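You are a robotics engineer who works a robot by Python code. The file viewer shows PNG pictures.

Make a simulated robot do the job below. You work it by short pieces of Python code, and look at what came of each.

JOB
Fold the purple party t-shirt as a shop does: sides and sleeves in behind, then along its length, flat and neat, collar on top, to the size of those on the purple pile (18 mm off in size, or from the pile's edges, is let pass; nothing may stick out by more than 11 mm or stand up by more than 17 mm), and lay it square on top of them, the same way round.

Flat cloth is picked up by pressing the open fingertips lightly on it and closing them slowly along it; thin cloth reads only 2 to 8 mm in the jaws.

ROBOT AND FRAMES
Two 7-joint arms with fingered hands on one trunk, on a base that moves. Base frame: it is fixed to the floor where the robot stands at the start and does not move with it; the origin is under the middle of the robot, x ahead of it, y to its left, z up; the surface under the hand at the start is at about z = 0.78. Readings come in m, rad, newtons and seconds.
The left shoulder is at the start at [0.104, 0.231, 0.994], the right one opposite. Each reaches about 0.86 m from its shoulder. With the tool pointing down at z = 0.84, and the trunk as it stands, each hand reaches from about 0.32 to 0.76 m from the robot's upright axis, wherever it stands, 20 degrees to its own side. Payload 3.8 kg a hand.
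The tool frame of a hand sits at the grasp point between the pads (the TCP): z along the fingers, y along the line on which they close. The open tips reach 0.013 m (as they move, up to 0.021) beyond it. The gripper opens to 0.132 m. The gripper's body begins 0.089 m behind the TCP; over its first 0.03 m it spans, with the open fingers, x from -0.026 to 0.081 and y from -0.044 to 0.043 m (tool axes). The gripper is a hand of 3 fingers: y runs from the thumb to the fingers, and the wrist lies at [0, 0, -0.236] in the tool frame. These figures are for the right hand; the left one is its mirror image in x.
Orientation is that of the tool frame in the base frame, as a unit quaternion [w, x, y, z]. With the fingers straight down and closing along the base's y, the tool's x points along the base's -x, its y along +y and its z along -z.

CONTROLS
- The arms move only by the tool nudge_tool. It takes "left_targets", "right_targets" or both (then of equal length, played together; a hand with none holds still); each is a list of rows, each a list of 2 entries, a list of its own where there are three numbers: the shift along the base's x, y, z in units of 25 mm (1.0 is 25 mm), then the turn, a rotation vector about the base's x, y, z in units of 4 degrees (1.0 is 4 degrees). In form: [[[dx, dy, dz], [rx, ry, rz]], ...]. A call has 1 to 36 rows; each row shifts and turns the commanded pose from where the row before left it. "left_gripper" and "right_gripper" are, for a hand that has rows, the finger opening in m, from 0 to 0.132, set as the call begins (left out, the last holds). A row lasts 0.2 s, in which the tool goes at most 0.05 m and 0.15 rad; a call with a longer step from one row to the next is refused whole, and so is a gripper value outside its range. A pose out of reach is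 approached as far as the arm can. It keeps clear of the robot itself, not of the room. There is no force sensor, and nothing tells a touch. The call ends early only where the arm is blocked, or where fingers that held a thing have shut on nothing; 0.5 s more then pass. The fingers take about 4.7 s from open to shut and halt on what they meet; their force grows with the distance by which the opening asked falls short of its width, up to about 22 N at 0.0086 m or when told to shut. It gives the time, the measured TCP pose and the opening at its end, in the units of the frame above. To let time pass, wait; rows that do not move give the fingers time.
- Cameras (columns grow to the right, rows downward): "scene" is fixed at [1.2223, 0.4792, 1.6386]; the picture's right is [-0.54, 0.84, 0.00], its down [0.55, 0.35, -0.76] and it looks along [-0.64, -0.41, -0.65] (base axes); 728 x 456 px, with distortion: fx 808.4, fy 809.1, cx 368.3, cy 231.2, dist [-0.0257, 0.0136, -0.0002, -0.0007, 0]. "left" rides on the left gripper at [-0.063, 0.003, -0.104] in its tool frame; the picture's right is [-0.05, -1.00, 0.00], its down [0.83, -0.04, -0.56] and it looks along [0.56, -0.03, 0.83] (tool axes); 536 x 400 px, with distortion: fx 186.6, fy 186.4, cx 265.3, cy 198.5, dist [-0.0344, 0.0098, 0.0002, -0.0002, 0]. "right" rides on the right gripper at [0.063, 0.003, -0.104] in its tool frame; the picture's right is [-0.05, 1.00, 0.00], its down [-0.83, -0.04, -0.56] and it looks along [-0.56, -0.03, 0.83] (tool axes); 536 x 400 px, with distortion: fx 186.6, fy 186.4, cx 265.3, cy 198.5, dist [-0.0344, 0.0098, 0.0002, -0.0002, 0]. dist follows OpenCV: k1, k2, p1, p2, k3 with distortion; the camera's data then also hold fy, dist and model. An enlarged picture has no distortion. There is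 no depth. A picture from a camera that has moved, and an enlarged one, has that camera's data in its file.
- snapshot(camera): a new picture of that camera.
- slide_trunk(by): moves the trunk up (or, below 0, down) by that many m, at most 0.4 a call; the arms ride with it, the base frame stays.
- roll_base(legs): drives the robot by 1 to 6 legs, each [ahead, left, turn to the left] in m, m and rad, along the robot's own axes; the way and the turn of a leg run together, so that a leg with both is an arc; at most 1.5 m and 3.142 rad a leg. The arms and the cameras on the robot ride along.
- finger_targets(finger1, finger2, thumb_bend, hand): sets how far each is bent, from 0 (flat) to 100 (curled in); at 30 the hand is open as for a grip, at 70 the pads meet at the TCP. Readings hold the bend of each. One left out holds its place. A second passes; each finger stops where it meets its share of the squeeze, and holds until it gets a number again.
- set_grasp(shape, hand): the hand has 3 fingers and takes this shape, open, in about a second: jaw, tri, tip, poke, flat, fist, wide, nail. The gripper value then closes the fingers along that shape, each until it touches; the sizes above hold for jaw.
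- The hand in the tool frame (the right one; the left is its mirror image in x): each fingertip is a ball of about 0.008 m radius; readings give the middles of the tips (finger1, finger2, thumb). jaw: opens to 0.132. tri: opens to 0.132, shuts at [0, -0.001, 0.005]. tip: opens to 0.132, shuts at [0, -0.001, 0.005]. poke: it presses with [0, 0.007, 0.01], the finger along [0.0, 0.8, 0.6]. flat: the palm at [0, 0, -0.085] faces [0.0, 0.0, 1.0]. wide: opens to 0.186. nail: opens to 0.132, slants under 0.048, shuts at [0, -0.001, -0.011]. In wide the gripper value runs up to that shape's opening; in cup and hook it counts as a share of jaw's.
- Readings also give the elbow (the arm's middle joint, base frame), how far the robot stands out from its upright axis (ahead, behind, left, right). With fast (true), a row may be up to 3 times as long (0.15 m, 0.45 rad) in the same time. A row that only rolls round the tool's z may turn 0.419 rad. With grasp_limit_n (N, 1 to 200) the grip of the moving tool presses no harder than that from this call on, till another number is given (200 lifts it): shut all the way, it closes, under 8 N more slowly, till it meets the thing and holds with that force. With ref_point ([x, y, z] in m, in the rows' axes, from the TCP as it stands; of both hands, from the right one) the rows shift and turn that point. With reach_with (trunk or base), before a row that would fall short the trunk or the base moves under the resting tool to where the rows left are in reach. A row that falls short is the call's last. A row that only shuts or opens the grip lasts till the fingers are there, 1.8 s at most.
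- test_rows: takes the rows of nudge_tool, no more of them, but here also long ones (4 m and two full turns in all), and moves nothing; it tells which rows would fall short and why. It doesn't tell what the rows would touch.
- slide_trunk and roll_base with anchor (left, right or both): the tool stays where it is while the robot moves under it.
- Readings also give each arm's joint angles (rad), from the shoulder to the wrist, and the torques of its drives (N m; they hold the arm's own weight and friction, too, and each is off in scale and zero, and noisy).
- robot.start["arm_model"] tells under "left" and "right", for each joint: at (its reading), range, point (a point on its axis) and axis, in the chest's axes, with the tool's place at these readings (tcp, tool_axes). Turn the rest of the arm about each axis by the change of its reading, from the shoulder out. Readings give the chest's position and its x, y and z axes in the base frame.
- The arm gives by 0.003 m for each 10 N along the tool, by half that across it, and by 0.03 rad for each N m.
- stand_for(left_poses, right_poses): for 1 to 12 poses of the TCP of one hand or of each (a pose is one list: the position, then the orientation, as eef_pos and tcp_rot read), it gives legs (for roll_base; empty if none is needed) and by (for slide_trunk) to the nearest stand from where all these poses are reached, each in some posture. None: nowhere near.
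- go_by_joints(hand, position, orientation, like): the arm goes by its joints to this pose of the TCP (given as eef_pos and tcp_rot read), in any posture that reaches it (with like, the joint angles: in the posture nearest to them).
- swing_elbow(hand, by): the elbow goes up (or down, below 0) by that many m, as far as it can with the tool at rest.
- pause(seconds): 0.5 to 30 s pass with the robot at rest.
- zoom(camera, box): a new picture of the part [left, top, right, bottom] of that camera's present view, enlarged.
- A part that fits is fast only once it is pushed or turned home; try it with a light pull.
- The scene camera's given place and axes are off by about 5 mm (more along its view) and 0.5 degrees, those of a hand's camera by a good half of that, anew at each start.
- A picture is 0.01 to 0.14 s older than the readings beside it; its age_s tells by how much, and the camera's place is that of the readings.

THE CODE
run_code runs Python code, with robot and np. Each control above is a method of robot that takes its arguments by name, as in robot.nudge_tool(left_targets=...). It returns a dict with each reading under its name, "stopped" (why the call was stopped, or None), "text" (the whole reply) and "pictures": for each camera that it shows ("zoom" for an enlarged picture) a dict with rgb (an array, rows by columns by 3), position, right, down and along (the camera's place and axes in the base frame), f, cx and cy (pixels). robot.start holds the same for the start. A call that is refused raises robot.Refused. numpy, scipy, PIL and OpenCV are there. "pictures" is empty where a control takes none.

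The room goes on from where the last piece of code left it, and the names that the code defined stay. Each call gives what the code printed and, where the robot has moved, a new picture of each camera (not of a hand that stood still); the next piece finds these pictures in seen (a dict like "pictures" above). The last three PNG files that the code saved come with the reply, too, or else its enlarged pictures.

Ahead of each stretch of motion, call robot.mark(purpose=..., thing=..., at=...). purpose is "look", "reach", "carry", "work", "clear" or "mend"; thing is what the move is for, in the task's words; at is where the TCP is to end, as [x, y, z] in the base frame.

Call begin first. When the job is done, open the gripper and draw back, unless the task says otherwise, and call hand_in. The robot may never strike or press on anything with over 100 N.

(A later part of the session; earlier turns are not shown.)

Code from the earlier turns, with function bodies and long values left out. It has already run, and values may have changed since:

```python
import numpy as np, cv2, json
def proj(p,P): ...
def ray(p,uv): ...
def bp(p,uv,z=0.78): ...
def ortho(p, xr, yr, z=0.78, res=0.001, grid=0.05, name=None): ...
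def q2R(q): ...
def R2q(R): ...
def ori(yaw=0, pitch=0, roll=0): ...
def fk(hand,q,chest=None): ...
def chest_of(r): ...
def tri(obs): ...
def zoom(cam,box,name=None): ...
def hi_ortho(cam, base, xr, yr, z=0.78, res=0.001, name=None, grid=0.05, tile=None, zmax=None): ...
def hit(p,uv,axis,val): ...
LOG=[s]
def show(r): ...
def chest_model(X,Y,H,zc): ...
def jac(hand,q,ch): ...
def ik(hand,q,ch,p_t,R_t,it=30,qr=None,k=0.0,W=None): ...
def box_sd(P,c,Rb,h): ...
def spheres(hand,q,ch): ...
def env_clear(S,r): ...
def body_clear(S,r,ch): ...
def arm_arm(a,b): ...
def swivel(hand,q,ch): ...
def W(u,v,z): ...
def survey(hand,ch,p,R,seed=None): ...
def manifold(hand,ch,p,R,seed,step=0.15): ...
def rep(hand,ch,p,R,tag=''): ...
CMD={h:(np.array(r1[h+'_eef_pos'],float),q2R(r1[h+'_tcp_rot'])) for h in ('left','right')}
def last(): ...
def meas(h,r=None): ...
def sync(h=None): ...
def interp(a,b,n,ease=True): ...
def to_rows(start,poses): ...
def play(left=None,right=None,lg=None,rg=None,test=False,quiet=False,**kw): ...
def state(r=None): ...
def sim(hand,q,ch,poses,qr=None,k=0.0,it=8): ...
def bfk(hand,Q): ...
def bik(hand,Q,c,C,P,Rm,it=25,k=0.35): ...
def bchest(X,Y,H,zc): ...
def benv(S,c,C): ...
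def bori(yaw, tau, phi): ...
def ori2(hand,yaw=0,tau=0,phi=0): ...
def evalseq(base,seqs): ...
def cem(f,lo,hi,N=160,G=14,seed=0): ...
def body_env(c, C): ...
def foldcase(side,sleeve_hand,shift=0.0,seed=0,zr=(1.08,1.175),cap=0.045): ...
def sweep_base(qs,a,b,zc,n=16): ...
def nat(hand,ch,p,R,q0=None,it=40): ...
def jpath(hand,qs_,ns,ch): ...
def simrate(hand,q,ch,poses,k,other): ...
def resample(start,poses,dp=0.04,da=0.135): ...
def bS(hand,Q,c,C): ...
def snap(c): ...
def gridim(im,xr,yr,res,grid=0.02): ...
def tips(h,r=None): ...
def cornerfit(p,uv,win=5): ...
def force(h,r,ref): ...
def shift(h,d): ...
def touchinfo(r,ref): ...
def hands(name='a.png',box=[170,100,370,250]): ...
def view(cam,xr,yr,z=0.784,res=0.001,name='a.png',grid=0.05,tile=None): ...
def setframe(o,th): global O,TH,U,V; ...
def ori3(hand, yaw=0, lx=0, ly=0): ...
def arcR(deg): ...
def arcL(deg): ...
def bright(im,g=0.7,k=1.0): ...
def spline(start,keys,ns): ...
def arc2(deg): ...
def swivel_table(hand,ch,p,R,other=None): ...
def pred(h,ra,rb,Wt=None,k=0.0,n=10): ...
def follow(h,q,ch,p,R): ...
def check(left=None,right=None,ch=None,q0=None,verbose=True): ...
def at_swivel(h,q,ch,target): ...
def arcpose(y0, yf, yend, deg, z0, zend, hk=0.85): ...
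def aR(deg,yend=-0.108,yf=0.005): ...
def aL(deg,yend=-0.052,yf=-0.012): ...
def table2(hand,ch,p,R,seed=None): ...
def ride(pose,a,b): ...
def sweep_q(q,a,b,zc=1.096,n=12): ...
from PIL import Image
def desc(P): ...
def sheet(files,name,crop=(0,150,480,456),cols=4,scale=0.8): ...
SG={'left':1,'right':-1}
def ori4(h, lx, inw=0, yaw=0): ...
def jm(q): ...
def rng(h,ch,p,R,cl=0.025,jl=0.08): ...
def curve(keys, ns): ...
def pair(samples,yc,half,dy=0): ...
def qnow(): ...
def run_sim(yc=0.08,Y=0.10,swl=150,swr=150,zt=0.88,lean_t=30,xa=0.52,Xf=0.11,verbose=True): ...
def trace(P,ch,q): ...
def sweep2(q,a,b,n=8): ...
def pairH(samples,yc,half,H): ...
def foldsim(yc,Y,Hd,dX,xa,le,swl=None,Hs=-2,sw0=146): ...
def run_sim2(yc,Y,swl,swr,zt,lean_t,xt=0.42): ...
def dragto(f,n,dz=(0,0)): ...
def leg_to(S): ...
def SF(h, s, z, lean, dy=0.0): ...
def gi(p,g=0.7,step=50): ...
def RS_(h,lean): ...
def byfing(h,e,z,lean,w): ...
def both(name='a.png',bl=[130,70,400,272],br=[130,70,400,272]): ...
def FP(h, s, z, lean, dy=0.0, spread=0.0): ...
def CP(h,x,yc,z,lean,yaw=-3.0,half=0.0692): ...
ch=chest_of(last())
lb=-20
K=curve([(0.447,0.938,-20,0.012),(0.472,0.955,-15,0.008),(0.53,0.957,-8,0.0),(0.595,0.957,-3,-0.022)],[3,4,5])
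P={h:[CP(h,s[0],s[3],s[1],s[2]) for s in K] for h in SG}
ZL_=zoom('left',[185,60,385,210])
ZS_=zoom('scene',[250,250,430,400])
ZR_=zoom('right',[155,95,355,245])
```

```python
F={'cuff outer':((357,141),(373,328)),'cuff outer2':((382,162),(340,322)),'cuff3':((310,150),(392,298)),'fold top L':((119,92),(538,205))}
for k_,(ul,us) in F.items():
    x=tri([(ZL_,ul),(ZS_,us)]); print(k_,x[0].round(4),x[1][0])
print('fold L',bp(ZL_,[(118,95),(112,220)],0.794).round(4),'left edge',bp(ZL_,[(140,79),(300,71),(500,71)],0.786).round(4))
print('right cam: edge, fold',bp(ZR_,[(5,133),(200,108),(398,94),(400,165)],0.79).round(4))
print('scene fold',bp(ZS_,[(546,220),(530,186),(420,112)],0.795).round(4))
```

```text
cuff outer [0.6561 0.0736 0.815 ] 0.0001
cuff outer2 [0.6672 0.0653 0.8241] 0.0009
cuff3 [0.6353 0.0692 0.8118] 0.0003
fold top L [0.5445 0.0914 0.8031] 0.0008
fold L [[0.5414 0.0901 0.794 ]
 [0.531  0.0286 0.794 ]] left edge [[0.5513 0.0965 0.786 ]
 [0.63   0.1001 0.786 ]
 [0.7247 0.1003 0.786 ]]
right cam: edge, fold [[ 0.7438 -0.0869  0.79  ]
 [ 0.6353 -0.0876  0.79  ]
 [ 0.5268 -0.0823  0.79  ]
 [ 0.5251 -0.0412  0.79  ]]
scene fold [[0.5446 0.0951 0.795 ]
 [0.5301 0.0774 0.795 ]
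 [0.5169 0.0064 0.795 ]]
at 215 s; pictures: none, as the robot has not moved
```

```python
ch=chest_of(last()); q0=qnow(); q1=dict(q0); q1['left']=at_swivel('left',q0['left'],ch,148)
rise=float(fk('left',q1['left'],ch)[2][3][2]-fk('left',q0['left'],ch)[2][3][2]); print(rise)
r=robot.swing_elbow(hand='left',by=round(rise,3)); LOG.append(r); state()
K=curve([(0.595,0.957,-3,-0.022),(0.605,0.934,-5,-0.020),(0.64,0.918,-8,0.003),(0.675,0.885,-12,0.005),(0.705,0.85,-15,0.004)],[2,3,3,3])
P={h:[CP(h,s[0],s[3],s[1],s[2]) for s in K] for h in SG}; q=check(P['left'],P['right'])
r=play(P['left'],P['right'],quiet=True); state()
ZL_=zoom('left',[120,60,420,285]); ZS_=zoom('scene',[170,270,430,456]); ZR_=zoom('right',[120,60,420,285])
Image.fromarray(np.hstack([gi(ZL_),gi(ZR_)])).save('a.png'); Image.fromarray(gi(ZS_)).resize((1092,680),Image.LANCZOS).save('b.png')
```

```text
0.05536596450149189
left sw 148 (0.13, 'lid3') body 0.126 err mm [-0.2  0.6  0.2] deg [-0.1  0.1  0. ]
right sw 123 (0.028, 'door4') body 0.182 err mm [ 0.   0.1 -0.2] deg [-0.2  0.   0. ]
arm-arm 0.047
clear {'left': (0.041, 'lid4@10'), 'right': (0.032, 'door4@0')} arm-arm (0.046, 0) body (0.117, 10) ikerr {'left': 0.0, 'right': 0.0} step [0.017 0.025] 
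  q end [ 2.31  0.48 -2.22  1.04 -0.58  1.3   0.59] 143 [ 2.18  0.68 -1.92  1.17 -0.9   1.37  0.78] 124
left sw 133 (0.025, 'lidhandle6') body 0.126 err mm [-0.1  0.3 -0.2] deg [-0.1 -0.3  0.1]
right sw 123 (0.033, 'lever0') body 0.147 err mm [0.  0.2 0.6] deg [ 0.1 -0.4  0. ]
arm-arm 0.046
at 220 s; pictures: scene, right, left, a.png, b.png
```

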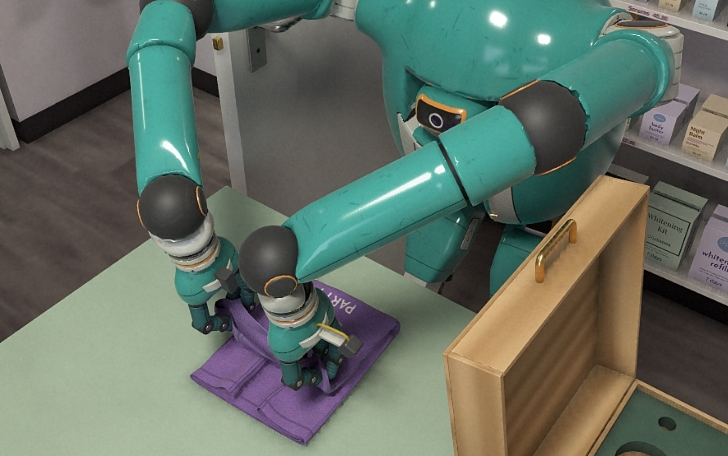

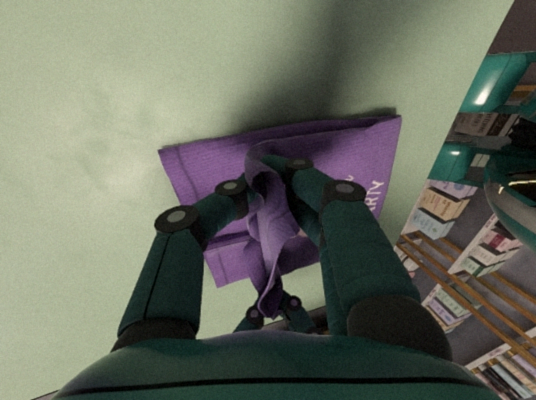

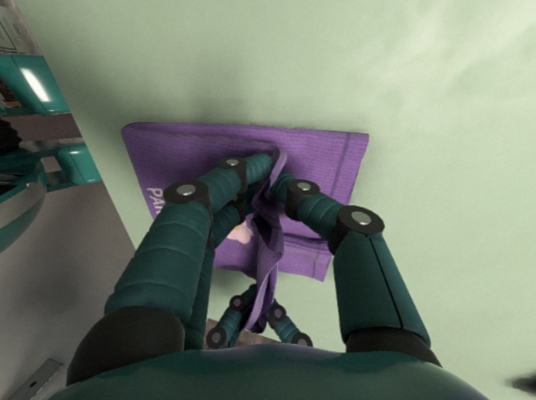

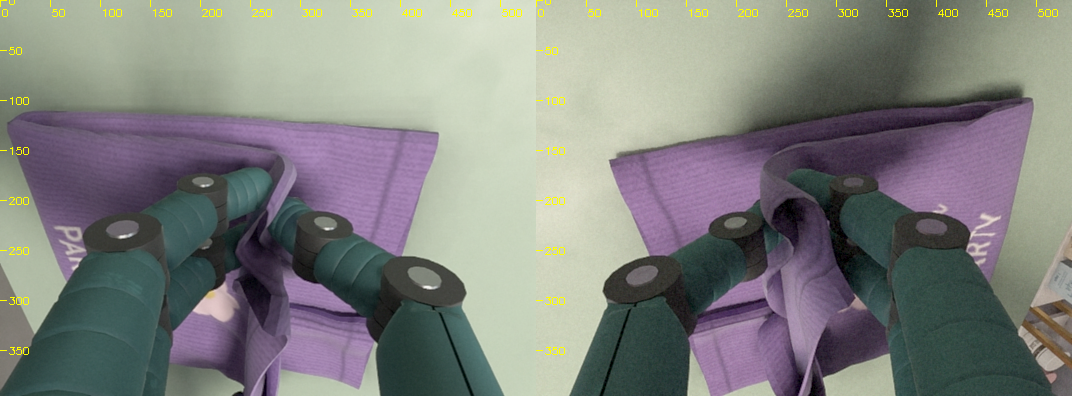

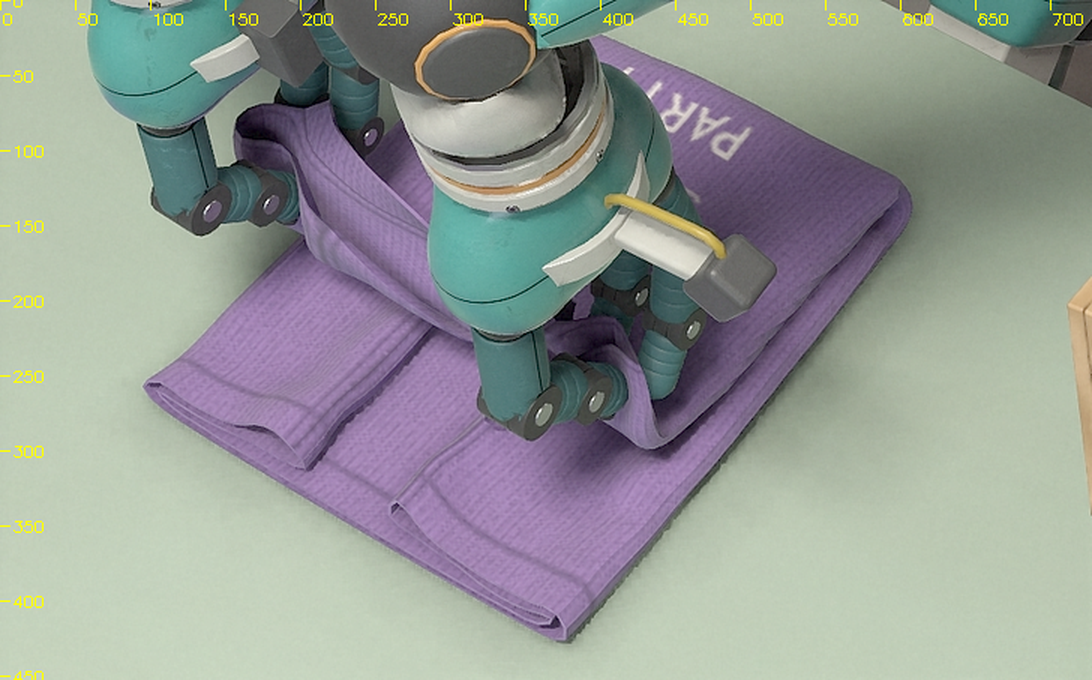

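```python
print('left cam: fold',bp(ZL_,[(8,127),(28,175),(62,280)],0.794).round(4),'\nbottom edge',bp(ZL_,[(25,113),(200,118),(438,134)],0.786).round(4),'\ntop edge',bp(ZL_,[(40,124),(130,134),(230,145)],0.80).round(4))
print('right cam: fold',bp(ZR_,[(495,100),(478,200),(455,285)],0.794).round(4),'\nbottom edge',bp(ZR_,[(480,100),(280,124),(75,162)],0.786).round(4),'\ntop edge',bp(ZR_,[(440,118),(350,134),(290,143)],0.80).round(4))
print('scene fold',bp(ZS_,[(607,135),(590,113),(405,25)],0.795).round(4),'hem',bp(ZS_,[(97,256),(377,425)],0.785).round(4), 'top edge',bp(ZS_,[(570,143),(510,208),(450,290)],0.80).round(4))
for le in (-15,-8):
    K=curve([(0.705,0.85,-15,0.004),(0.73,0.825,le,0.004),(0.745,0.815,le,0.003),(0.80,0.815,5,0.003)],[3,2,4])
    P={h:[CP(h,s[0],s[3],s[1],s[2]) for s in K] for h in SG}; q=check(P['left'],P['right'])
```

```text
left cam: fold [[ 0.5349  0.0881  0.794 ]
 [ 0.5351  0.0574  0.794 ]
 [ 0.5253 -0.0345  0.794 ]] 
bottom edge [[0.5428 0.0951 0.786 ]
 [0.6591 0.0985 0.786 ]
 [0.776  0.0979 0.786 ]] 
top edge [[0.5669 0.093  0.8   ]
 [0.6243 0.0913 0.8   ]
 [0.6803 0.0896 0.8   ]]
right cam: fold [[ 0.5433 -0.0791  0.794 ]
 [ 0.5324 -0.0124  0.794 ]
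 [ 0.528   0.0687  0.794 ]] 
bottom edge [[ 0.5455 -0.0782  0.786 ]
 [ 0.6705 -0.0844  0.786 ]
 [ 0.7736 -0.0833  0.786 ]] 
top edge [[ 0.5838 -0.0767  0.8   ]
 [ 0.6373 -0.077   0.8   ]
 [ 0.6701 -0.0781  0.8   ]]
scene fold [[ 0.5494  0.0972  0.795 ]
 [ 0.5399  0.0799  0.795 ]
 [ 0.5388 -0.0538  0.795 ]] hem [[ 0.7705 -0.0967  0.785 ]
 [ 0.7749  0.0973  0.785 ]] top edge [[0.5701 0.0849 0.8   ]
 [0.6291 0.0826 0.8   ]
 [0.6937 0.0868 0.8   ]]
clear {'left': (0.02, 'lid4@1'), 'right': (0.031, 'lever0@4')} arm-arm (0.046, 0) body (0.101, 5) ikerr {'left': 0.0, 'right': 0.0} step [0.017 0.136] 
  q end [ 2.2   0.46 -2.14  0.93 -0.9   1.05  0.66] 138 [ 2.14  0.6  -1.99  1.05 -1.1   1.09  0.8 ] 128
clear {'left': (0.019, 'lid4@4'), 'right': (0.032, 'lever0@3')} arm-arm (0.046, 0) body (0.116, 5) ikerr {'left': 0.0, 'right': 0.0} step [0.017 0.089] 
  q end [ 2.2   0.47 -2.13  0.93 -0.91  1.06  0.67] 137 [ 2.14  0.61 -1.97  1.05 -1.12  1.09  0.8 ] 127
at 220 s; pictures: none, as the robot has not moved
```

```python
K=curve([(0.705,0.85,-15,0.004),(0.728,0.828,-15,0.005),(0.739,0.816,-15,0.005)],[3,3])
P={h:[CP(h,s[0],s[3],s[1],s[2]) for s in K] for h in SG}
r=play(P['left'],P['right'],quiet=True); state()
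ZL_=zoom('left',[80,60,420,315]); ZS_=zoom('scene',[170,270,430,456]); ZR_=zoom('right',[120,60,460,315])
Image.fromarray(np.hstack([gi(ZL_),gi(ZR_)])).save('a.png'); Image.fromarray(gi(ZS_)).resize((1092,680),Image.LANCZOS).save('b.png')
```

```text
left sw 133 (0.02, 'lid4') body 0.109 err mm [-0.7  0.5  0.7] deg [0.1 0.1 0.2]
right sw 123 (0.031, 'lever0') body 0.133 err mm [-0.5  0.5  0.2] deg [ 0.1 -0.2  0. ]
arm-arm 0.045
at 222 s; pictures: scene, right, left, a.png, b.png
```

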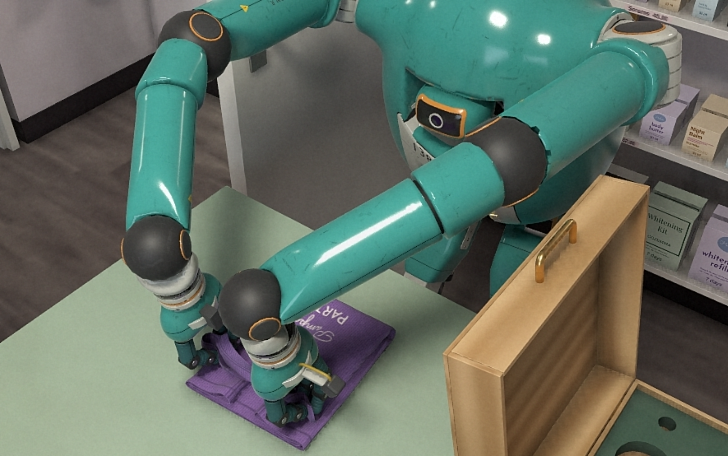

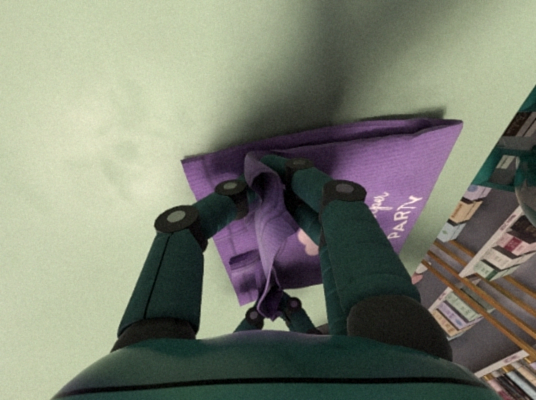

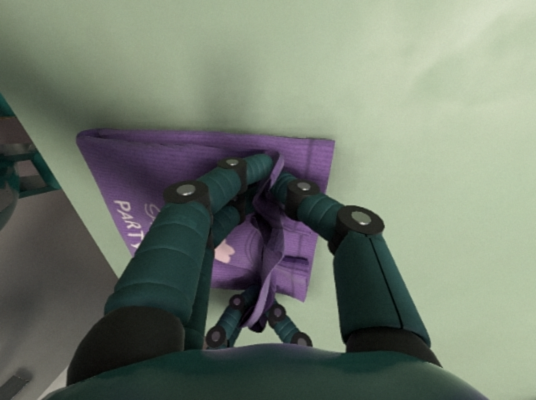

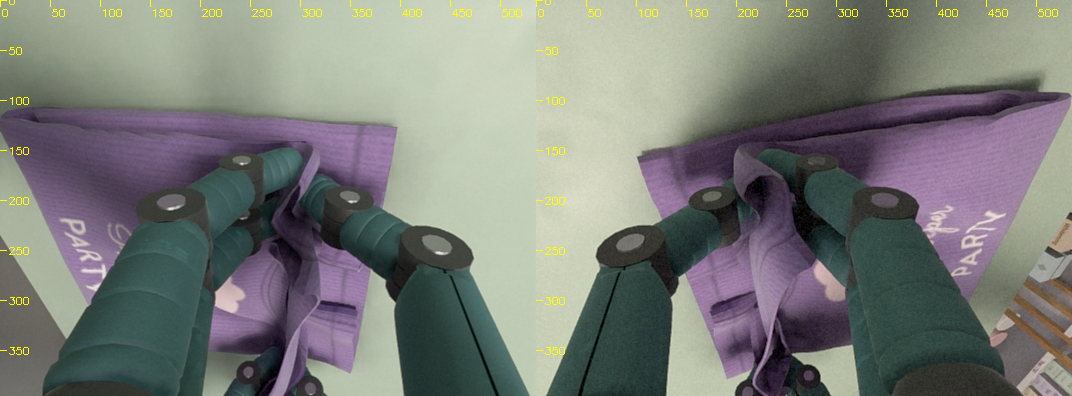

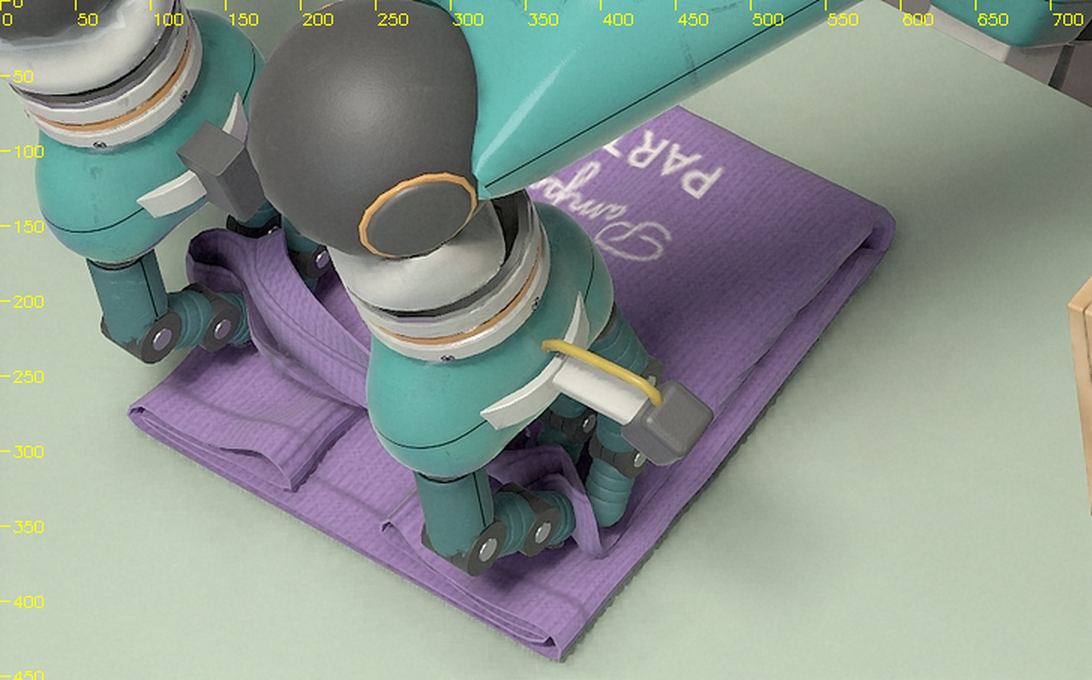

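```python
print('left cam: fold',bp(ZL_,[(2,120),(28,180),(75,278)],0.794).round(4),'\nbottom edge',bp(ZL_,[(25,109),(200,115),(396,128)],0.786).round(4),'\ntop edge',bp(ZL_,[(40,122),(130,131),(230,140)],0.80).round(4))
print('right cam: fold',bp(ZR_,[(534,96),(490,195),(440,300)],0.794).round(4),'\nbottom edge',bp(ZR_,[(500,93),(280,118),(102,157)],0.786).round(4),'\ntop edge',bp(ZR_,[(455,117),(350,133),(290,141)],0.80).round(4))
print('scene fold',bp(ZS_,[(597,155),(590,140),(452,71)],0.795).round(4),'hem',bp(ZS_,[(87,276),(373,438)],0.785).round(4), 'top edge',bp(ZS_,[(560,165),(490,265),(420,350)],0.80).round(4))
```

```text
left cam: fold [[ 0.5521  0.0905  0.794 ]
 [ 0.5456  0.0492  0.794 ]
 [ 0.5362 -0.0484  0.794 ]] 
bottom edge [[0.5634 0.096  0.786 ]
 [0.6847 0.1002 0.786 ]
 [0.7811 0.1009 0.786 ]] 
top edge [[0.5918 0.0936 0.8   ]
 [0.6514 0.0933 0.8   ]
 [0.7073 0.0935 0.8   ]]
right cam: fold [[ 0.5414 -0.0733  0.794 ]
 [ 0.5372 -0.0047  0.794 ]
 [ 0.5345  0.1142  0.794 ]] 
bottom edge [[ 0.5572 -0.076   0.786 ]
 [ 0.6974 -0.085   0.786 ]
 [ 0.7846 -0.0821  0.786 ]] 
top edge [[ 0.603  -0.073   0.8   ]
 [ 0.6663 -0.0758  0.8   ]
 [ 0.6983 -0.0778  0.8   ]]
scene fold [[ 0.5657  0.1004  0.795 ]
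 [ 0.558   0.091   0.795 ]
 [ 0.5556 -0.0073  0.795 ]] hem [[ 0.7838 -0.0918  0.785 ]
 [ 0.7822  0.1002  0.785 ]] top edge [[0.5874 0.089  0.8   ]
 [0.6682 0.0954 0.8   ]
 [0.734  0.0958 0.8   ]]
at 222 s; pictures: none, as the robot has not moved
```

```python
robot.mark(purpose='clear',thing='purple party t-shirt',at=[0.80,0.005,0.89])
n=16; ws=np.minimum(0.07,0.0054*np.arange(1,n+1))
K=curve([(0.7317,0.812,-15),(0.735,0.813,-6),(0.752,0.816,3),(0.768,0.835,8),(0.765,0.885,8)],[5,5,3,3])
P={h:[] for h in SG}
for (xf,zf,ln),w_ in zip(K,ws):
    for h in SG:
        p_,R_=CP(h,xf,0.004,zf,ln); P[h].append((p_-R_.apply([0,w_/2+0.007,0.0055]),R_))
q=check(P['left'],P['right'])
r=play(P['left'],P['right'],lg=0.07,rg=0.07,quiet=True); state()
zoom('scene',[170,270,430,456],'b.png')
view('left',(0.50,0.84),(-0.14,0.16),z=0.797,res=0.0005,name='a.png',grid=0.05)
view('right',(0.50,0.84),(-0.14,0.16),z=0.797,res=0.0005,name='c.png',grid=0.05);
```

```text
clear {'left': (0.019, 'lid4@1'), 'right': (0.032, 'lever0@0')} arm-arm (0.046, 0) body (0.111, 0) ikerr {'left': 0.0, 'right': 0.0} step [0.021 0.036] 
  q end [ 2.34  0.53 -2.11  1.   -0.91  1.12  0.69] 137 [ 2.27  0.68 -1.95  1.12 -1.11  1.17  0.82] 126
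left sw 137 (0.045, 'lid4') body 0.123 err mm [-0.7  1.1 -0.2] deg [0.1 0.1 0. ]
right sw 127 (0.035, 'lever0') body 0.143 err mm [-0.   0.5 -0.1] deg [0.1 0.1 0. ]
arm-arm 0.047
at 226 s; pictures: scene, right, left, b.png, a.png, c.png
```

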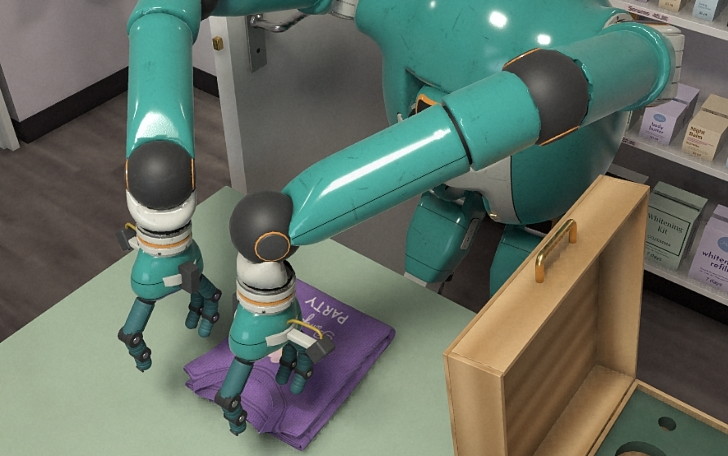

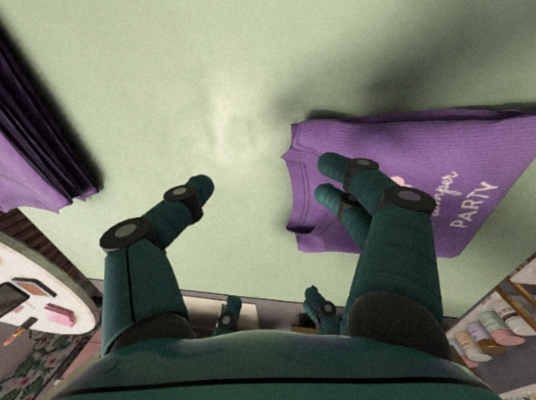

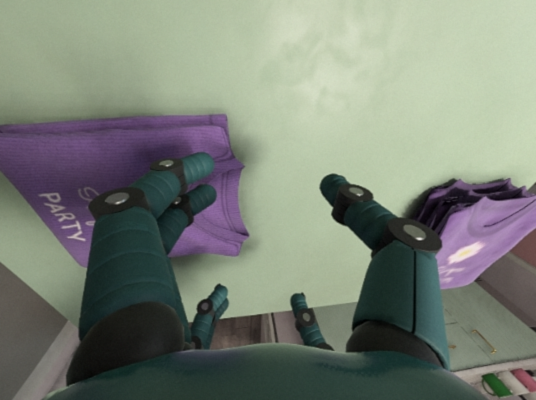

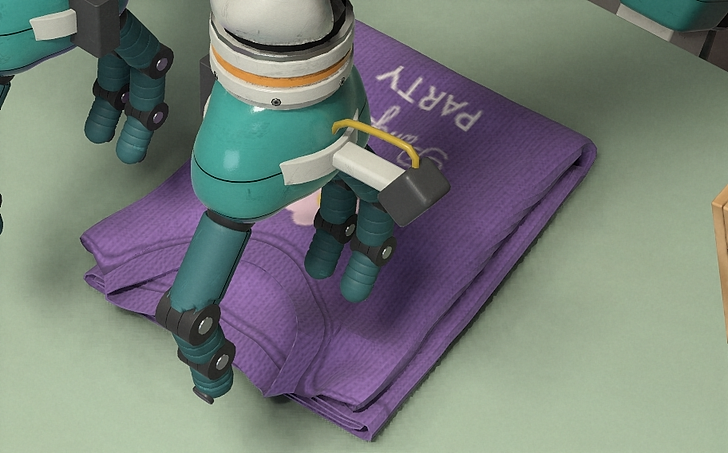

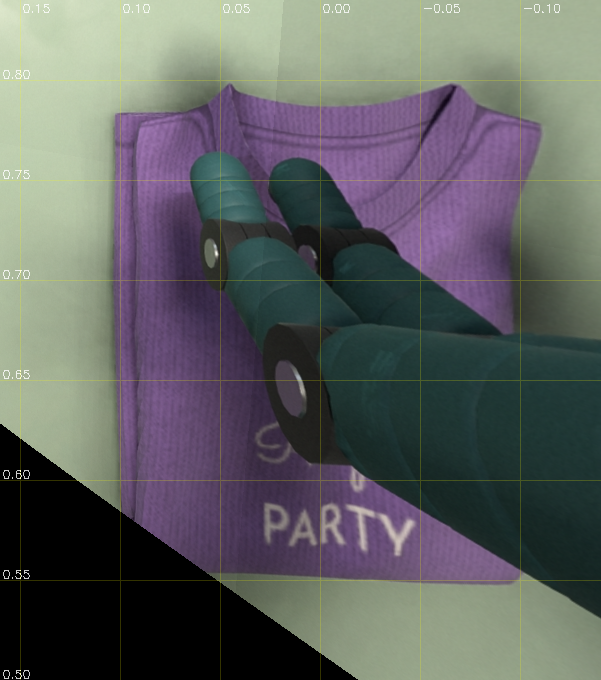

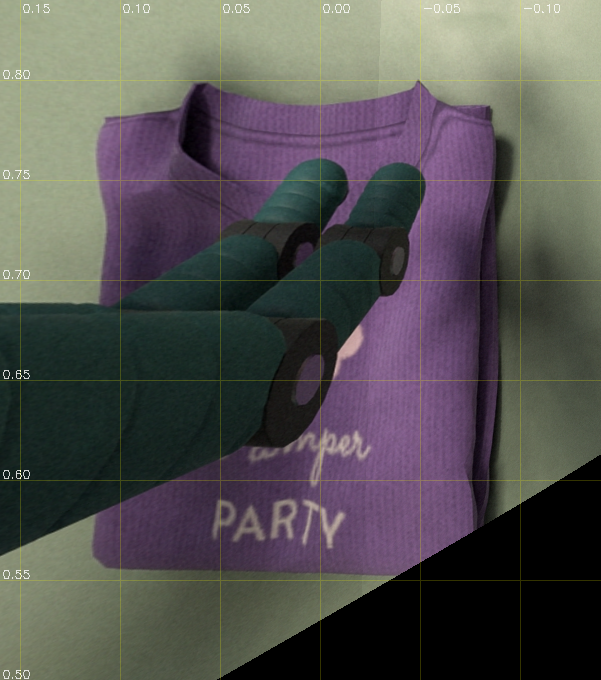

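```python
r=last(); show(r); state()
ZL_=zoom('left',[0,85,280,295]); ZR_=zoom('right',[260,80,536,287]); ZS_=zoom('scene',[170,290,410,456])
Image.fromarray(gi(ZL_)).resize((1072,792),Image.LANCZOS).save('a.png'); Image.fromarray(gi(ZR_)).resize((1072,792),Image.LANCZOS).save('b.png'); Image.fromarray(gi(ZS_)).resize((1092,680),Image.LANCZOS).save('c.png')
```

```text
stopped None t 226.1
left [0.8087, 0.0721, 0.8961] [0.048, -0.687, 0.724, -0.049] open 0.0695 bend [49.0, 49.0, 49.0] elbow [0.5441, 0.2429, 1.212]
   q [2.34, 0.536, -2.117, 1.005, -0.904, 1.117, 0.689] tau [17.68, 3.26, 3.66, -5.39, -0.1, -0.02, 0.05]
right [0.8021, -0.0667, 0.8962] [0.048, -0.687, 0.724, -0.049] open 0.0695 bend [49.0, 49.0, 49.0] elbow [0.5381, -0.2391, 1.2061]
   q [2.281, 0.672, -1.969, 1.117, -1.091, 1.164, 0.817] tau [19.5, 5.15, 4.95, -3.57, 0.05, 0.02, -0.13]
robot x, y, heading [0.1534, 0.0311, -0.018]; stands out [0.72, 0.28, 0.3, 0.35]; chest position [0.1881, 0.0292, 1.0971]; chest axes [[0.9115, -0.0125, -0.4111], [0.0137, 0.9999, 0.0], [0.411, -0.0056, 0.9116]]; trunk travel left (down, up) [-0.397, 0.085]; 
left sw 137 (0.045, 'lid4') body 0.123 err mm [-0.7  1.1 -0.2] deg [0.1 0.1 0. ]
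right sw 127 (0.035, 'lever0') body 0.143 err mm [-0.   0.5 -0.1] deg [0.1 0.1 0. ]
arm-arm 0.047
at 226 s; pictures: a.png, b.png, c.png
```

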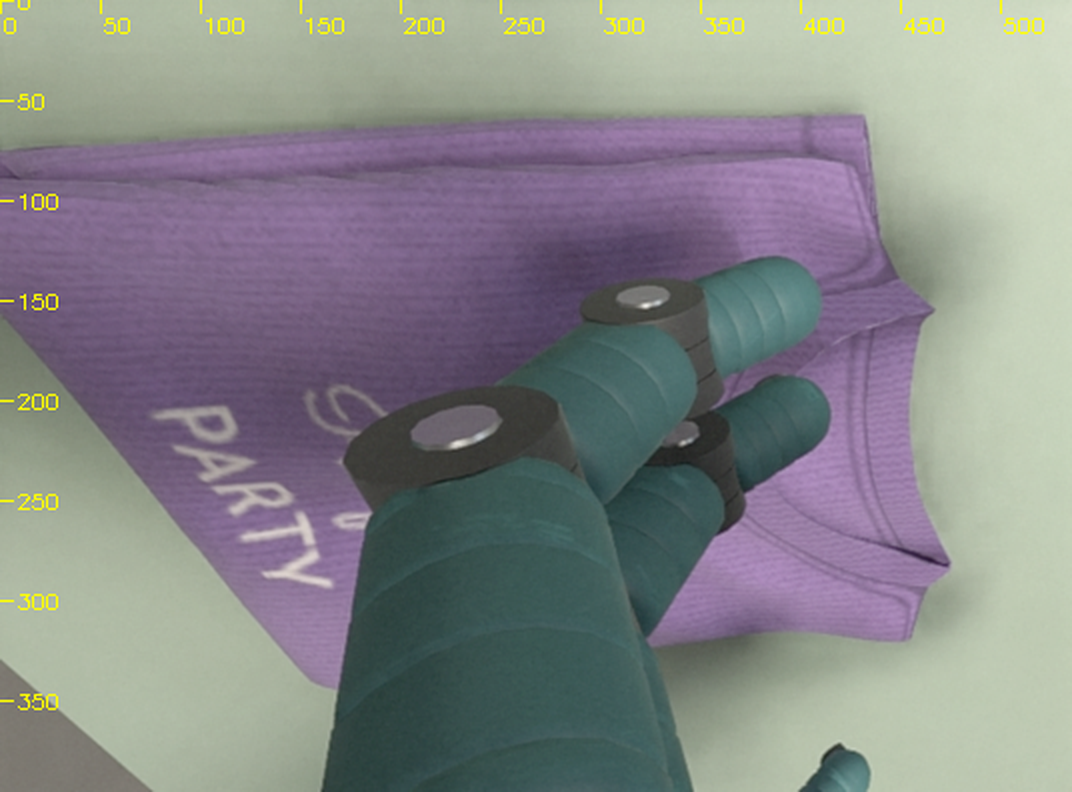

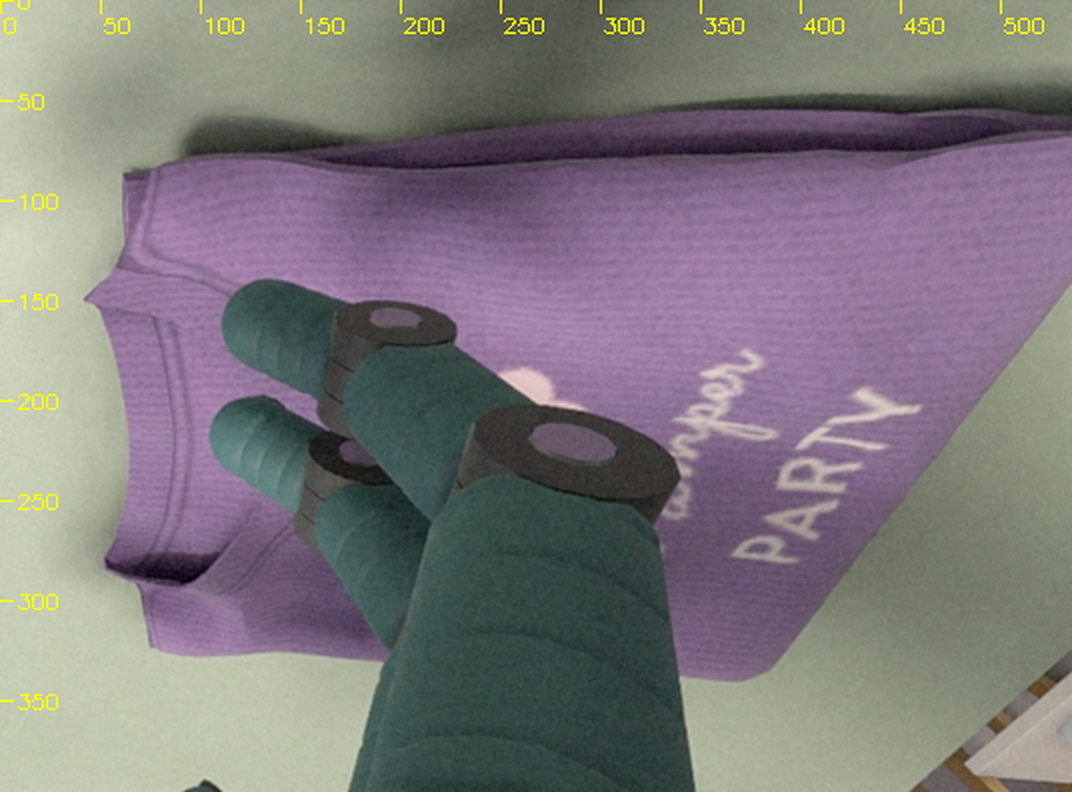

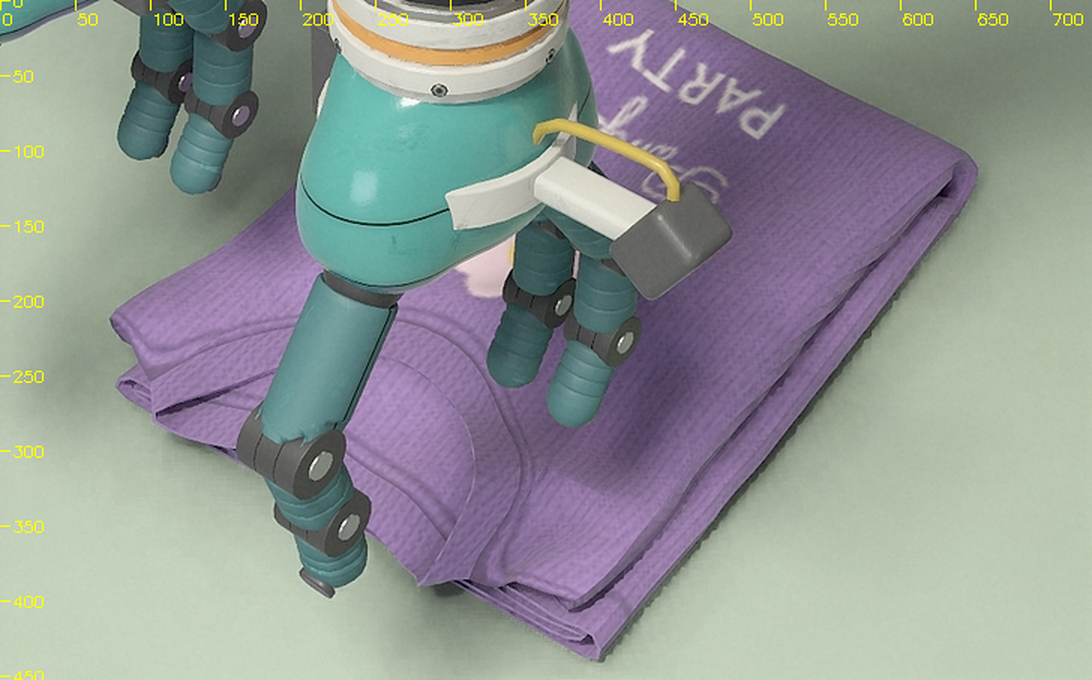

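```python
F={'Ltip':((467,155),(53,282),(280,391)),'Rtip':((475,283),(43,149),(103,278)),'Lshoulder':((425,82),(76,323),(383,405)),'Rshoulder':((455,319),(80,84),(74,213)),
   'hemL':((432,58),None,(400,439)),'hemR':(None,(62,87),(78,258)),'P foot':((78,208),(398,280),(522,70)),'Y foot':((165,293),(459,204),None),'foldL top':(None,(380,336),(640,103))}
for k_,(ul,ur,us) in F.items():
    o=[]
    if ul and ur: o.append(('LR',tri([(ZL_,ul),(ZR_,ur)])))
    if ul and us: o.append(('LS',tri([(ZL_,ul),(ZS_,us)])))
    if ur and us: o.append(('RS',tri([(ZR_,ur),(ZS_,us)])))
    print(k_,[(n_,x[0].round(4).tolist(),x[1][0]) for n_,x in o])
```

```text
Ltip [('LR', [0.7976, 0.0501, 0.8081], 0.0008), ('LS', [0.7986, 0.0447, 0.7963], 0.0), ('RS', [0.7999, 0.0503, 0.8057], 0.0033)]
Rtip [('LR', [0.7979, -0.0544, 0.8106], 0.0001), ('LS', [0.798, -0.0613, 0.8036], 0.0), ('RS', [0.7998, -0.0557, 0.8109], 0.0021)]
Lshoulder [('LR', [0.7797, 0.0928, 0.8092], 0.0005), ('LS', [0.7784, 0.0889, 0.7954], 0.0009), ('RS', [0.7823, 0.0937, 0.807], 0.0024)]
Rshoulder [('LR', [0.7786, -0.0888, 0.814], 0.0012), ('LS', [0.7792, -0.096, 0.8086], 0.0004), ('RS', [0.7799, -0.0905, 0.8153], 0.0028)]
hemL [('LS', [0.7827, 0.0998, 0.7832], 0.0001)]
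hemR [('RS', [0.7887, -0.0848, 0.7939], 0.0021)]
P foot [('LR', [0.5905, 0.0361, 0.8159], 0.0), ('LS', [0.5862, 0.0342, 0.812], 0.0002), ('RS', [0.5896, 0.0366, 0.8156], 0.0004)]
Y foot [('LR', [0.603, -0.0241, 0.8255], 0.0045)]
foldL top [('RS', [0.5704, 0.0956, 0.8082], 0.0004)]
at 226 s; pictures: none, as the robot has not moved
```

```python
C0=np.array([0.672,0.004]); TH0=-1.5
OFF={'left':np.array([0.074,-0.019]),'right':np.array([-0.086,-0.016])}; YAW0={'left':0,'right':-180}
def BP(h,cx,cy,th,z,lx=0,ly=0):
    a_=np.radians(th); o=np.array([[np.cos(a_),-np.sin(a_)],[np.sin(a_),np.cos(a_)]])@OFF[h]
    return (np.array([cx+o[0],cy+o[1],z]),ori3(h,YAW0[h]+th,lx,ly))
def yawpath(h,start,end,n,lift=None):
    return interp(start,end,n)
A_={h:BP(h,*C0,TH0,0.845) for h in SG}
P={h:interp(CMD[h],A_[h],13)+interp(A_[h],BP(h,*C0,TH0,0.803),3) for h in SG}
q=check(P['left'],P['right'])
for cyf in (0.035,0.02):
    KS=curve([(0.672,0.004,TH0),(0.635,0.012,42),(0.578,cyf-0.008,79),(0.535,cyf-0.002,86.5),(0.498,cyf,86.5)],[8,7,3,3])
    P2={h:[BP(h,*s,0.803) for s in KS] for h in SG}; q2=check(P2['left'],P2['right'],None,q)
```

```text
clear {'left': (0.038, 'lid4@5'), 'right': (0.035, 'lever0@0')} arm-arm (0.013, 5) body (0.096, 15) ikerr {'left': 0.0, 'right': 0.0} step [0.022 0.149] 
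  q end [ 2.14  0.33 -1.91  0.9  -1.06  1.2  -0.69] 125 [ 2.54  0.54 -2.32  1.88 -1.03  0.64  2.91] 149
clear {'left': (0.024, 'lid4@4'), 'right': (0.037, 'lever0@10')} arm-arm (0.044, 0) body (0.1, 0) ikerr {'left': 0.0, 'right': 0.0} step [0.019 0.104] 
  q end [ 2.66  0.58 -2.45  2.2  -1.27  0.45  1.55] 155 [ 2.49  0.73 -2.23  2.23 -1.47  0.7   1.8 ] 139
clear {'left': (0.024, 'lid4@4'), 'right': (0.037, 'lever0@10')} arm-arm (0.044, 0) body (0.101, 0) ikerr {'left': 0.0, 'right': 0.0} step [0.019 0.104] 
  q end [ 2.66  0.55 -2.42  2.17 -1.23  0.46  1.55] 155 [ 2.49  0.77 -2.25  2.25 -1.5   0.7   1.79] 139
at 226 s; pictures: none, as the robot has not moved
```

```python
YAW0={'left':0,'right':-172}; OFF={'left':np.array([0.074,-0.019]),'right':np.array([-0.083,-0.016])}
A_={h:BP(h,*C0,TH0,0.835) for h in SG}
P={}
for h in SG:
    pp=interp(CMD[h],A_[h],14); t_=np.arange(1,15)/14
    # x first, y and z later
    ex=np.sin(np.pi/2*t_); ey=t_**2*(3-2*t_)*t_**0.5
    d_=A_[h][0]-CMD[h][0]; P[h]=[(CMD[h][0]+d_*np.array([a,b,b]),R_) for a,b,(_,R_) in zip(ex,ey,pp)]
q=check(P['left'],P['right']); t=play(P['left'],P['right'],test=True)
if 'every row is in reach' in t['text']:
    robot.mark(purpose='reach',thing='purple party t-shirt',at=[float(x) for x in BP('left',*C0,TH0,0.803)[0]])
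    r=play(P['left'],P['right'],lg=0.087,rg=0.087); ref=r; state()
    for h in SG: print(h,tips(h).round(4))
```

```text
clear {'left': (0.035, 'lid4@8'), 'right': (0.035, 'lever0@0')} arm-arm (0.03, 13) body (0.099, 13) ikerr {'left': 0.0, 'right': 0.0} step [0.024 0.138] 
  q end [ 2.19  0.36 -1.89  0.93 -1.05  1.24 -0.68] 125 [ 2.56  0.62 -2.25  1.89 -1.03  0.74  2.76] 144
every row is in reach
left fingertips at the last pose, as now bent (base frame): [[0.758, 0.026, 0.83], [0.734, 0.027, 0.83], [0.744, -0.06, 0.831]]
right fingertips at the last pose, as now bent (base frame): [[0.572, 0.032, 0.829], [0.595, 0.035, 0.829], [0.593, -0.053, 0.831]]
stopped None t 229.4
left [0.7447, -0.0163, 0.8352] [0.001, 0.013, 1.0, 0.0] open 0.0853 bend [44.0, 44.0, 45.0] elbow [0.551, 0.1969, 1.1531]
   q [2.182, 0.36, -1.874, 0.935, -1.063, 1.243, -0.672] tau [17.89, 3.96, 4.04, -3.45, -0.07, -0.16, 0.08]
right [0.5888, -0.0093, 0.8354] [0.001, -0.058, 0.998, -0.002] open 0.0844 bend [44.0, 44.0, 45.0] elbow [0.5059, -0.2041, 1.2821]
   q [2.564, 0.607, -2.253, 1.885, -1.023, 0.737, 2.752] tau [15.13, 5.09, 3.96, -1.62, 0.03, -0.01, -0.03]
robot x, y, heading [0.1534, 0.0311, -0.018]; stands out [0.68, 0.28, 0.3, 0.3]; chest position [0.1878, 0.0293, 1.098]; chest axes [[0.9123, -0.0125, -0.4093], [0.0137, 0.9999, 0.0], [0.4093, -0.0056, 0.9124]]; trunk travel left (down, up) [-0.397, 0.085]; 
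left sw 124 (0.04, 'lid4') body 0.1 err mm [-0.8  0.6  0.2] deg [-0.  -0.1  0. ]
right sw 145 (0.04, 'lever0') body 0.126 err mm [0.2 0.5 0.4] deg [-0.2 -0.1  0.2]
arm-arm 0.029
left [[ 0.7581  0.035   0.8308]
 [ 0.7343  0.035   0.8297]
 [ 0.7429 -0.068   0.8312]]
right [[ 0.5697  0.0402  0.828 ]
 [ 0.5953  0.0424  0.8296]
 [ 0.5953 -0.0619  0.8323]]
at 229 s; pictures: scene, right, left
```

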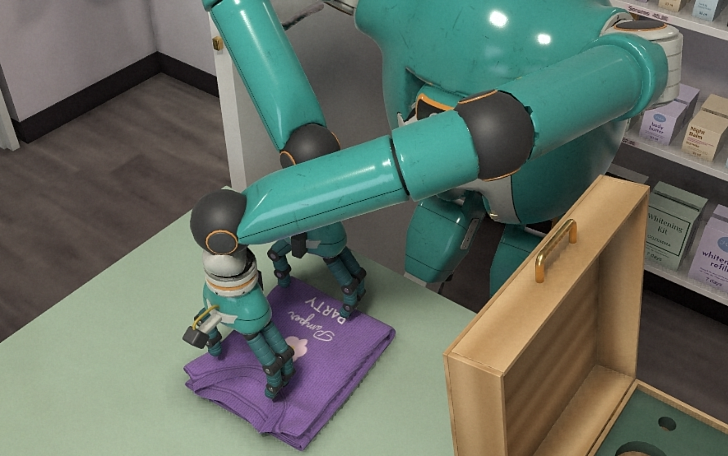

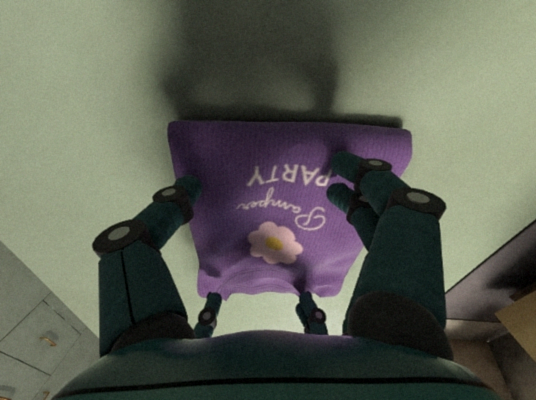

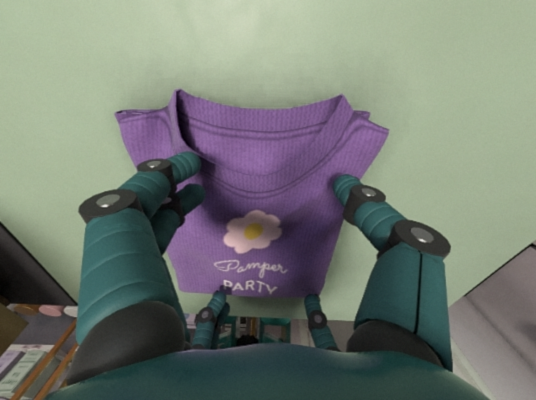

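```python
ZLa=zoom('left',[105,80,400,300]); ZRa=zoom('right',[140,100,420,308]); ZSa=zoom('scene',[175,265,405,456])
def orth(p,xr,yr,z,res):
    xs=np.arange(xr[1],xr[0],-res); ys=np.arange(yr[1],yr[0],-res); Y_,X_=np.meshgrid(ys,xs)
    w=proj(p,np.stack([X_,Y_,np.full_like(X_,z)],-1)).astype(np.float32)
    return cv2.remap(np.ascontiguousarray(p['rgb']),w[...,0],w[...,1],cv2.INTER_LINEAR)
def hsweep(pa,pb,pts,zs=np.arange(0.785,0.845,0.001),half=0.012,res=0.0006):
    out=[]
    for x,y in pts:
        sc=[]
        for z_ in zs:
            A=orth(pa,(x-half,x+half),(y-half,y+half),z_,res).astype(float).sum(2); B=orth(pb,(x-half,x+half),(y-half,y+half),z_,res).astype(float).sum(2)
            A-=A.mean(); B-=B.mean(); sc.append((A*B).sum()/np.sqrt((A*A).sum()*(B*B).sum()+1e-9))
        i=int(np.argmax(sc)); out.append((x,y,round(float(zs[i]),3),round(sc[i],2)))
    return out
pts=[(0.595,0.02),(0.595,0.0),(0.595,-0.02),(0.62,0.02),(0.62,0.0),(0.62,-0.015),(0.655,0.015),(0.655,-0.015),(0.67,0.0),(0.69,0.015),(0.69,-0.015),(0.725,0.0),(0.77,0.0)]
for a,b,c in zip(hsweep(ZLa,ZRa,pts),hsweep(ZLa,ZSa,pts),hsweep(ZRa,ZSa,pts)): print(a,b[2:],c[2:])
xr_,yr_=(0.53,0.82),(-0.12,0.13)
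Image.fromarray(bright(np.hstack([gridim(orth(ZLa,xr_,yr_,0.808,0.0005),xr_,yr_,0.0005),gridim(orth(ZRa,xr_,yr_,0.802,0.0005),xr_,yr_,0.0005),gridim(orth(ZSa,xr_,yr_,0.808,0.0005),xr_,yr_,0.0005)]),0.7)).save('a.png')
```

```text
(0.595, 0.02, 0.834, np.float64(0.43)) (0.834, np.float64(0.71)) (0.839, np.float64(0.54))
(0.595, 0.0, 0.791, np.float64(0.57)) (0.832, np.float64(0.66)) (0.785, np.float64(0.47))
(0.595, -0.02, 0.797, np.float64(0.58)) (0.823, np.float64(0.58)) (0.83, np.float64(0.6))
(0.62, 0.02, 0.789, np.float64(0.42)) (0.812, np.float64(0.37)) (0.804, np.float64(0.36))
(0.62, 0.0, 0.833, np.float64(0.65)) (0.805, np.float64(0.46)) (0.843, np.float64(0.47))
(0.62, -0.015, 0.785, np.float64(0.4)) (0.799, np.float64(0.55)) (0.842, np.float64(0.75))
(0.655, 0.015, 0.803, np.float64(0.65)) (0.808, np.float64(0.91)) (0.836, np.float64(0.48))
(0.655, -0.015, 0.819, np.float64(0.65)) (0.799, np.float64(0.84)) (0.821, np.float64(0.7))
(0.67, 0.0, 0.799, np.float64(0.93)) (0.795, np.float64(0.88)) (0.799, np.float64(0.89))
(0.69, 0.015, 0.833, np.float64(0.52)) (0.806, np.float64(0.51)) (0.805, np.float64(0.48))
(0.69, -0.015, 0.835, np.float64(0.71)) (0.812, np.float64(0.62)) (0.81, np.float64(0.29))
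(0.725, 0.0, 0.8, np.float64(0.66)) (0.809, np.float64(0.67)) (0.808, np.float64(0.51))
(0.77, 0.0, 0.825, np.float64(0.63)) (0.8, np.float64(0.74)) (0.822, np.float64(0.54))
at 229 s; pictures: a.png
```

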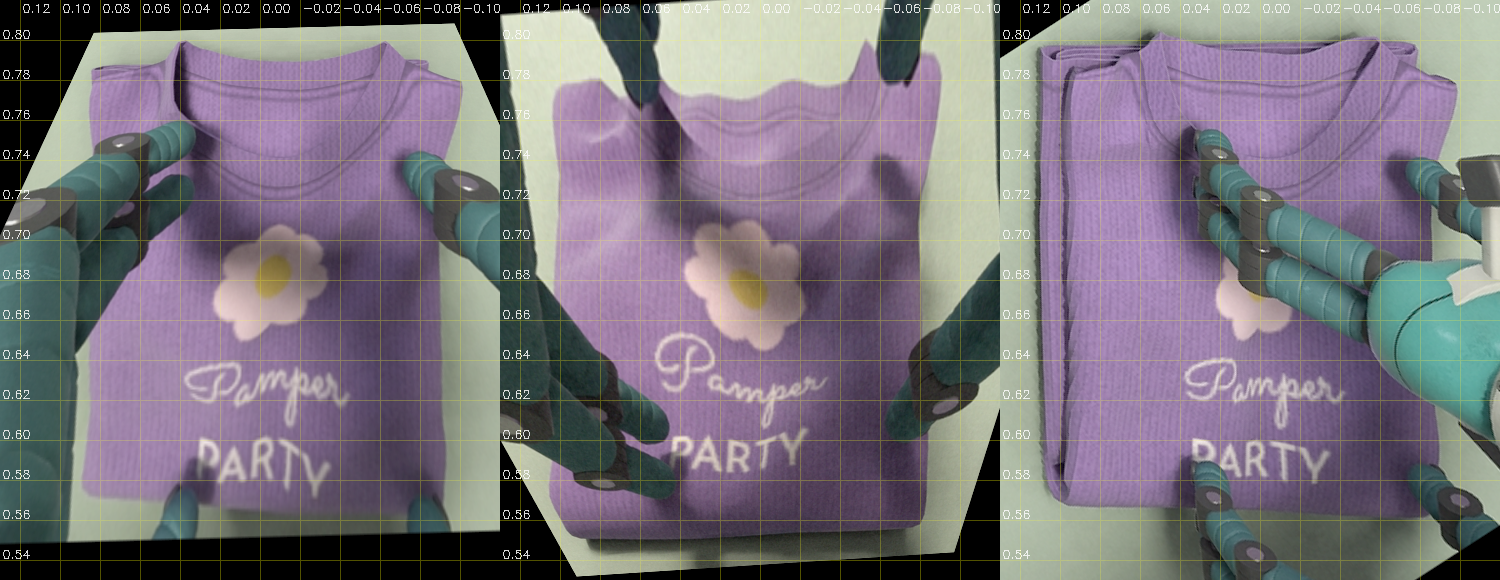

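```python
ZP={'left':0.806,'right':0.808}
P={h:interp(CMD[h],BP(h,*C0,TH0,ZP[h],0,(0 if h=='left' else -0.8)),5) for h in SG}
r=play(P['left'],P['right'],quiet=True); touchinfo(r,ref)
r=play([shift('left',[0,0,-0.004])],[shift('right',[0,0,-0.004])],quiet=True); touchinfo(r,ref)
for h in SG: print(h,tips(h).round(4))
ZLb=zoom('left',[80,60,430,322]); ZRb=zoom('right',[100,70,450,332]); Image.fromarray(bright(np.hstack([ZLb['rgb'],ZRb['rgb']]),0.7)).save('a.png'); zoom('scene',[175,265,405,456],'b.png');
```

```text
left z 0.8069 err [-0.1  1.   0.9] F [ 0.1 -0.3  0.9] tips z [4.4 5.5 4. ] open 0.0853
   right z 0.8086 err [0.2 0.6 0.6] F [-0.4 -0.3  1.4] tips z [7.2 5.6 3.3] open 0.0844
   left z 0.8031 err [-0.6  0.7  1.1] F [ 0.3 -0.7  2.6] tips z [4.4 5.5 4. ] open 0.0855
   right z 0.8056 err [0.1 0.7 1.6] F [0.5 0.4 2.8] tips z [5.5 5.6 3.3] open 0.0857
left [[ 0.7581  0.0351  0.7987]
 [ 0.7343  0.035   0.7976]
 [ 0.7433 -0.0679  0.7991]]
right [[ 0.5715  0.0407  0.7995]
 [ 0.5944  0.0431  0.7994]
 [ 0.5948 -0.0618  0.8029]]
at 232 s; pictures: scene, right, left, a.png, b.png
```

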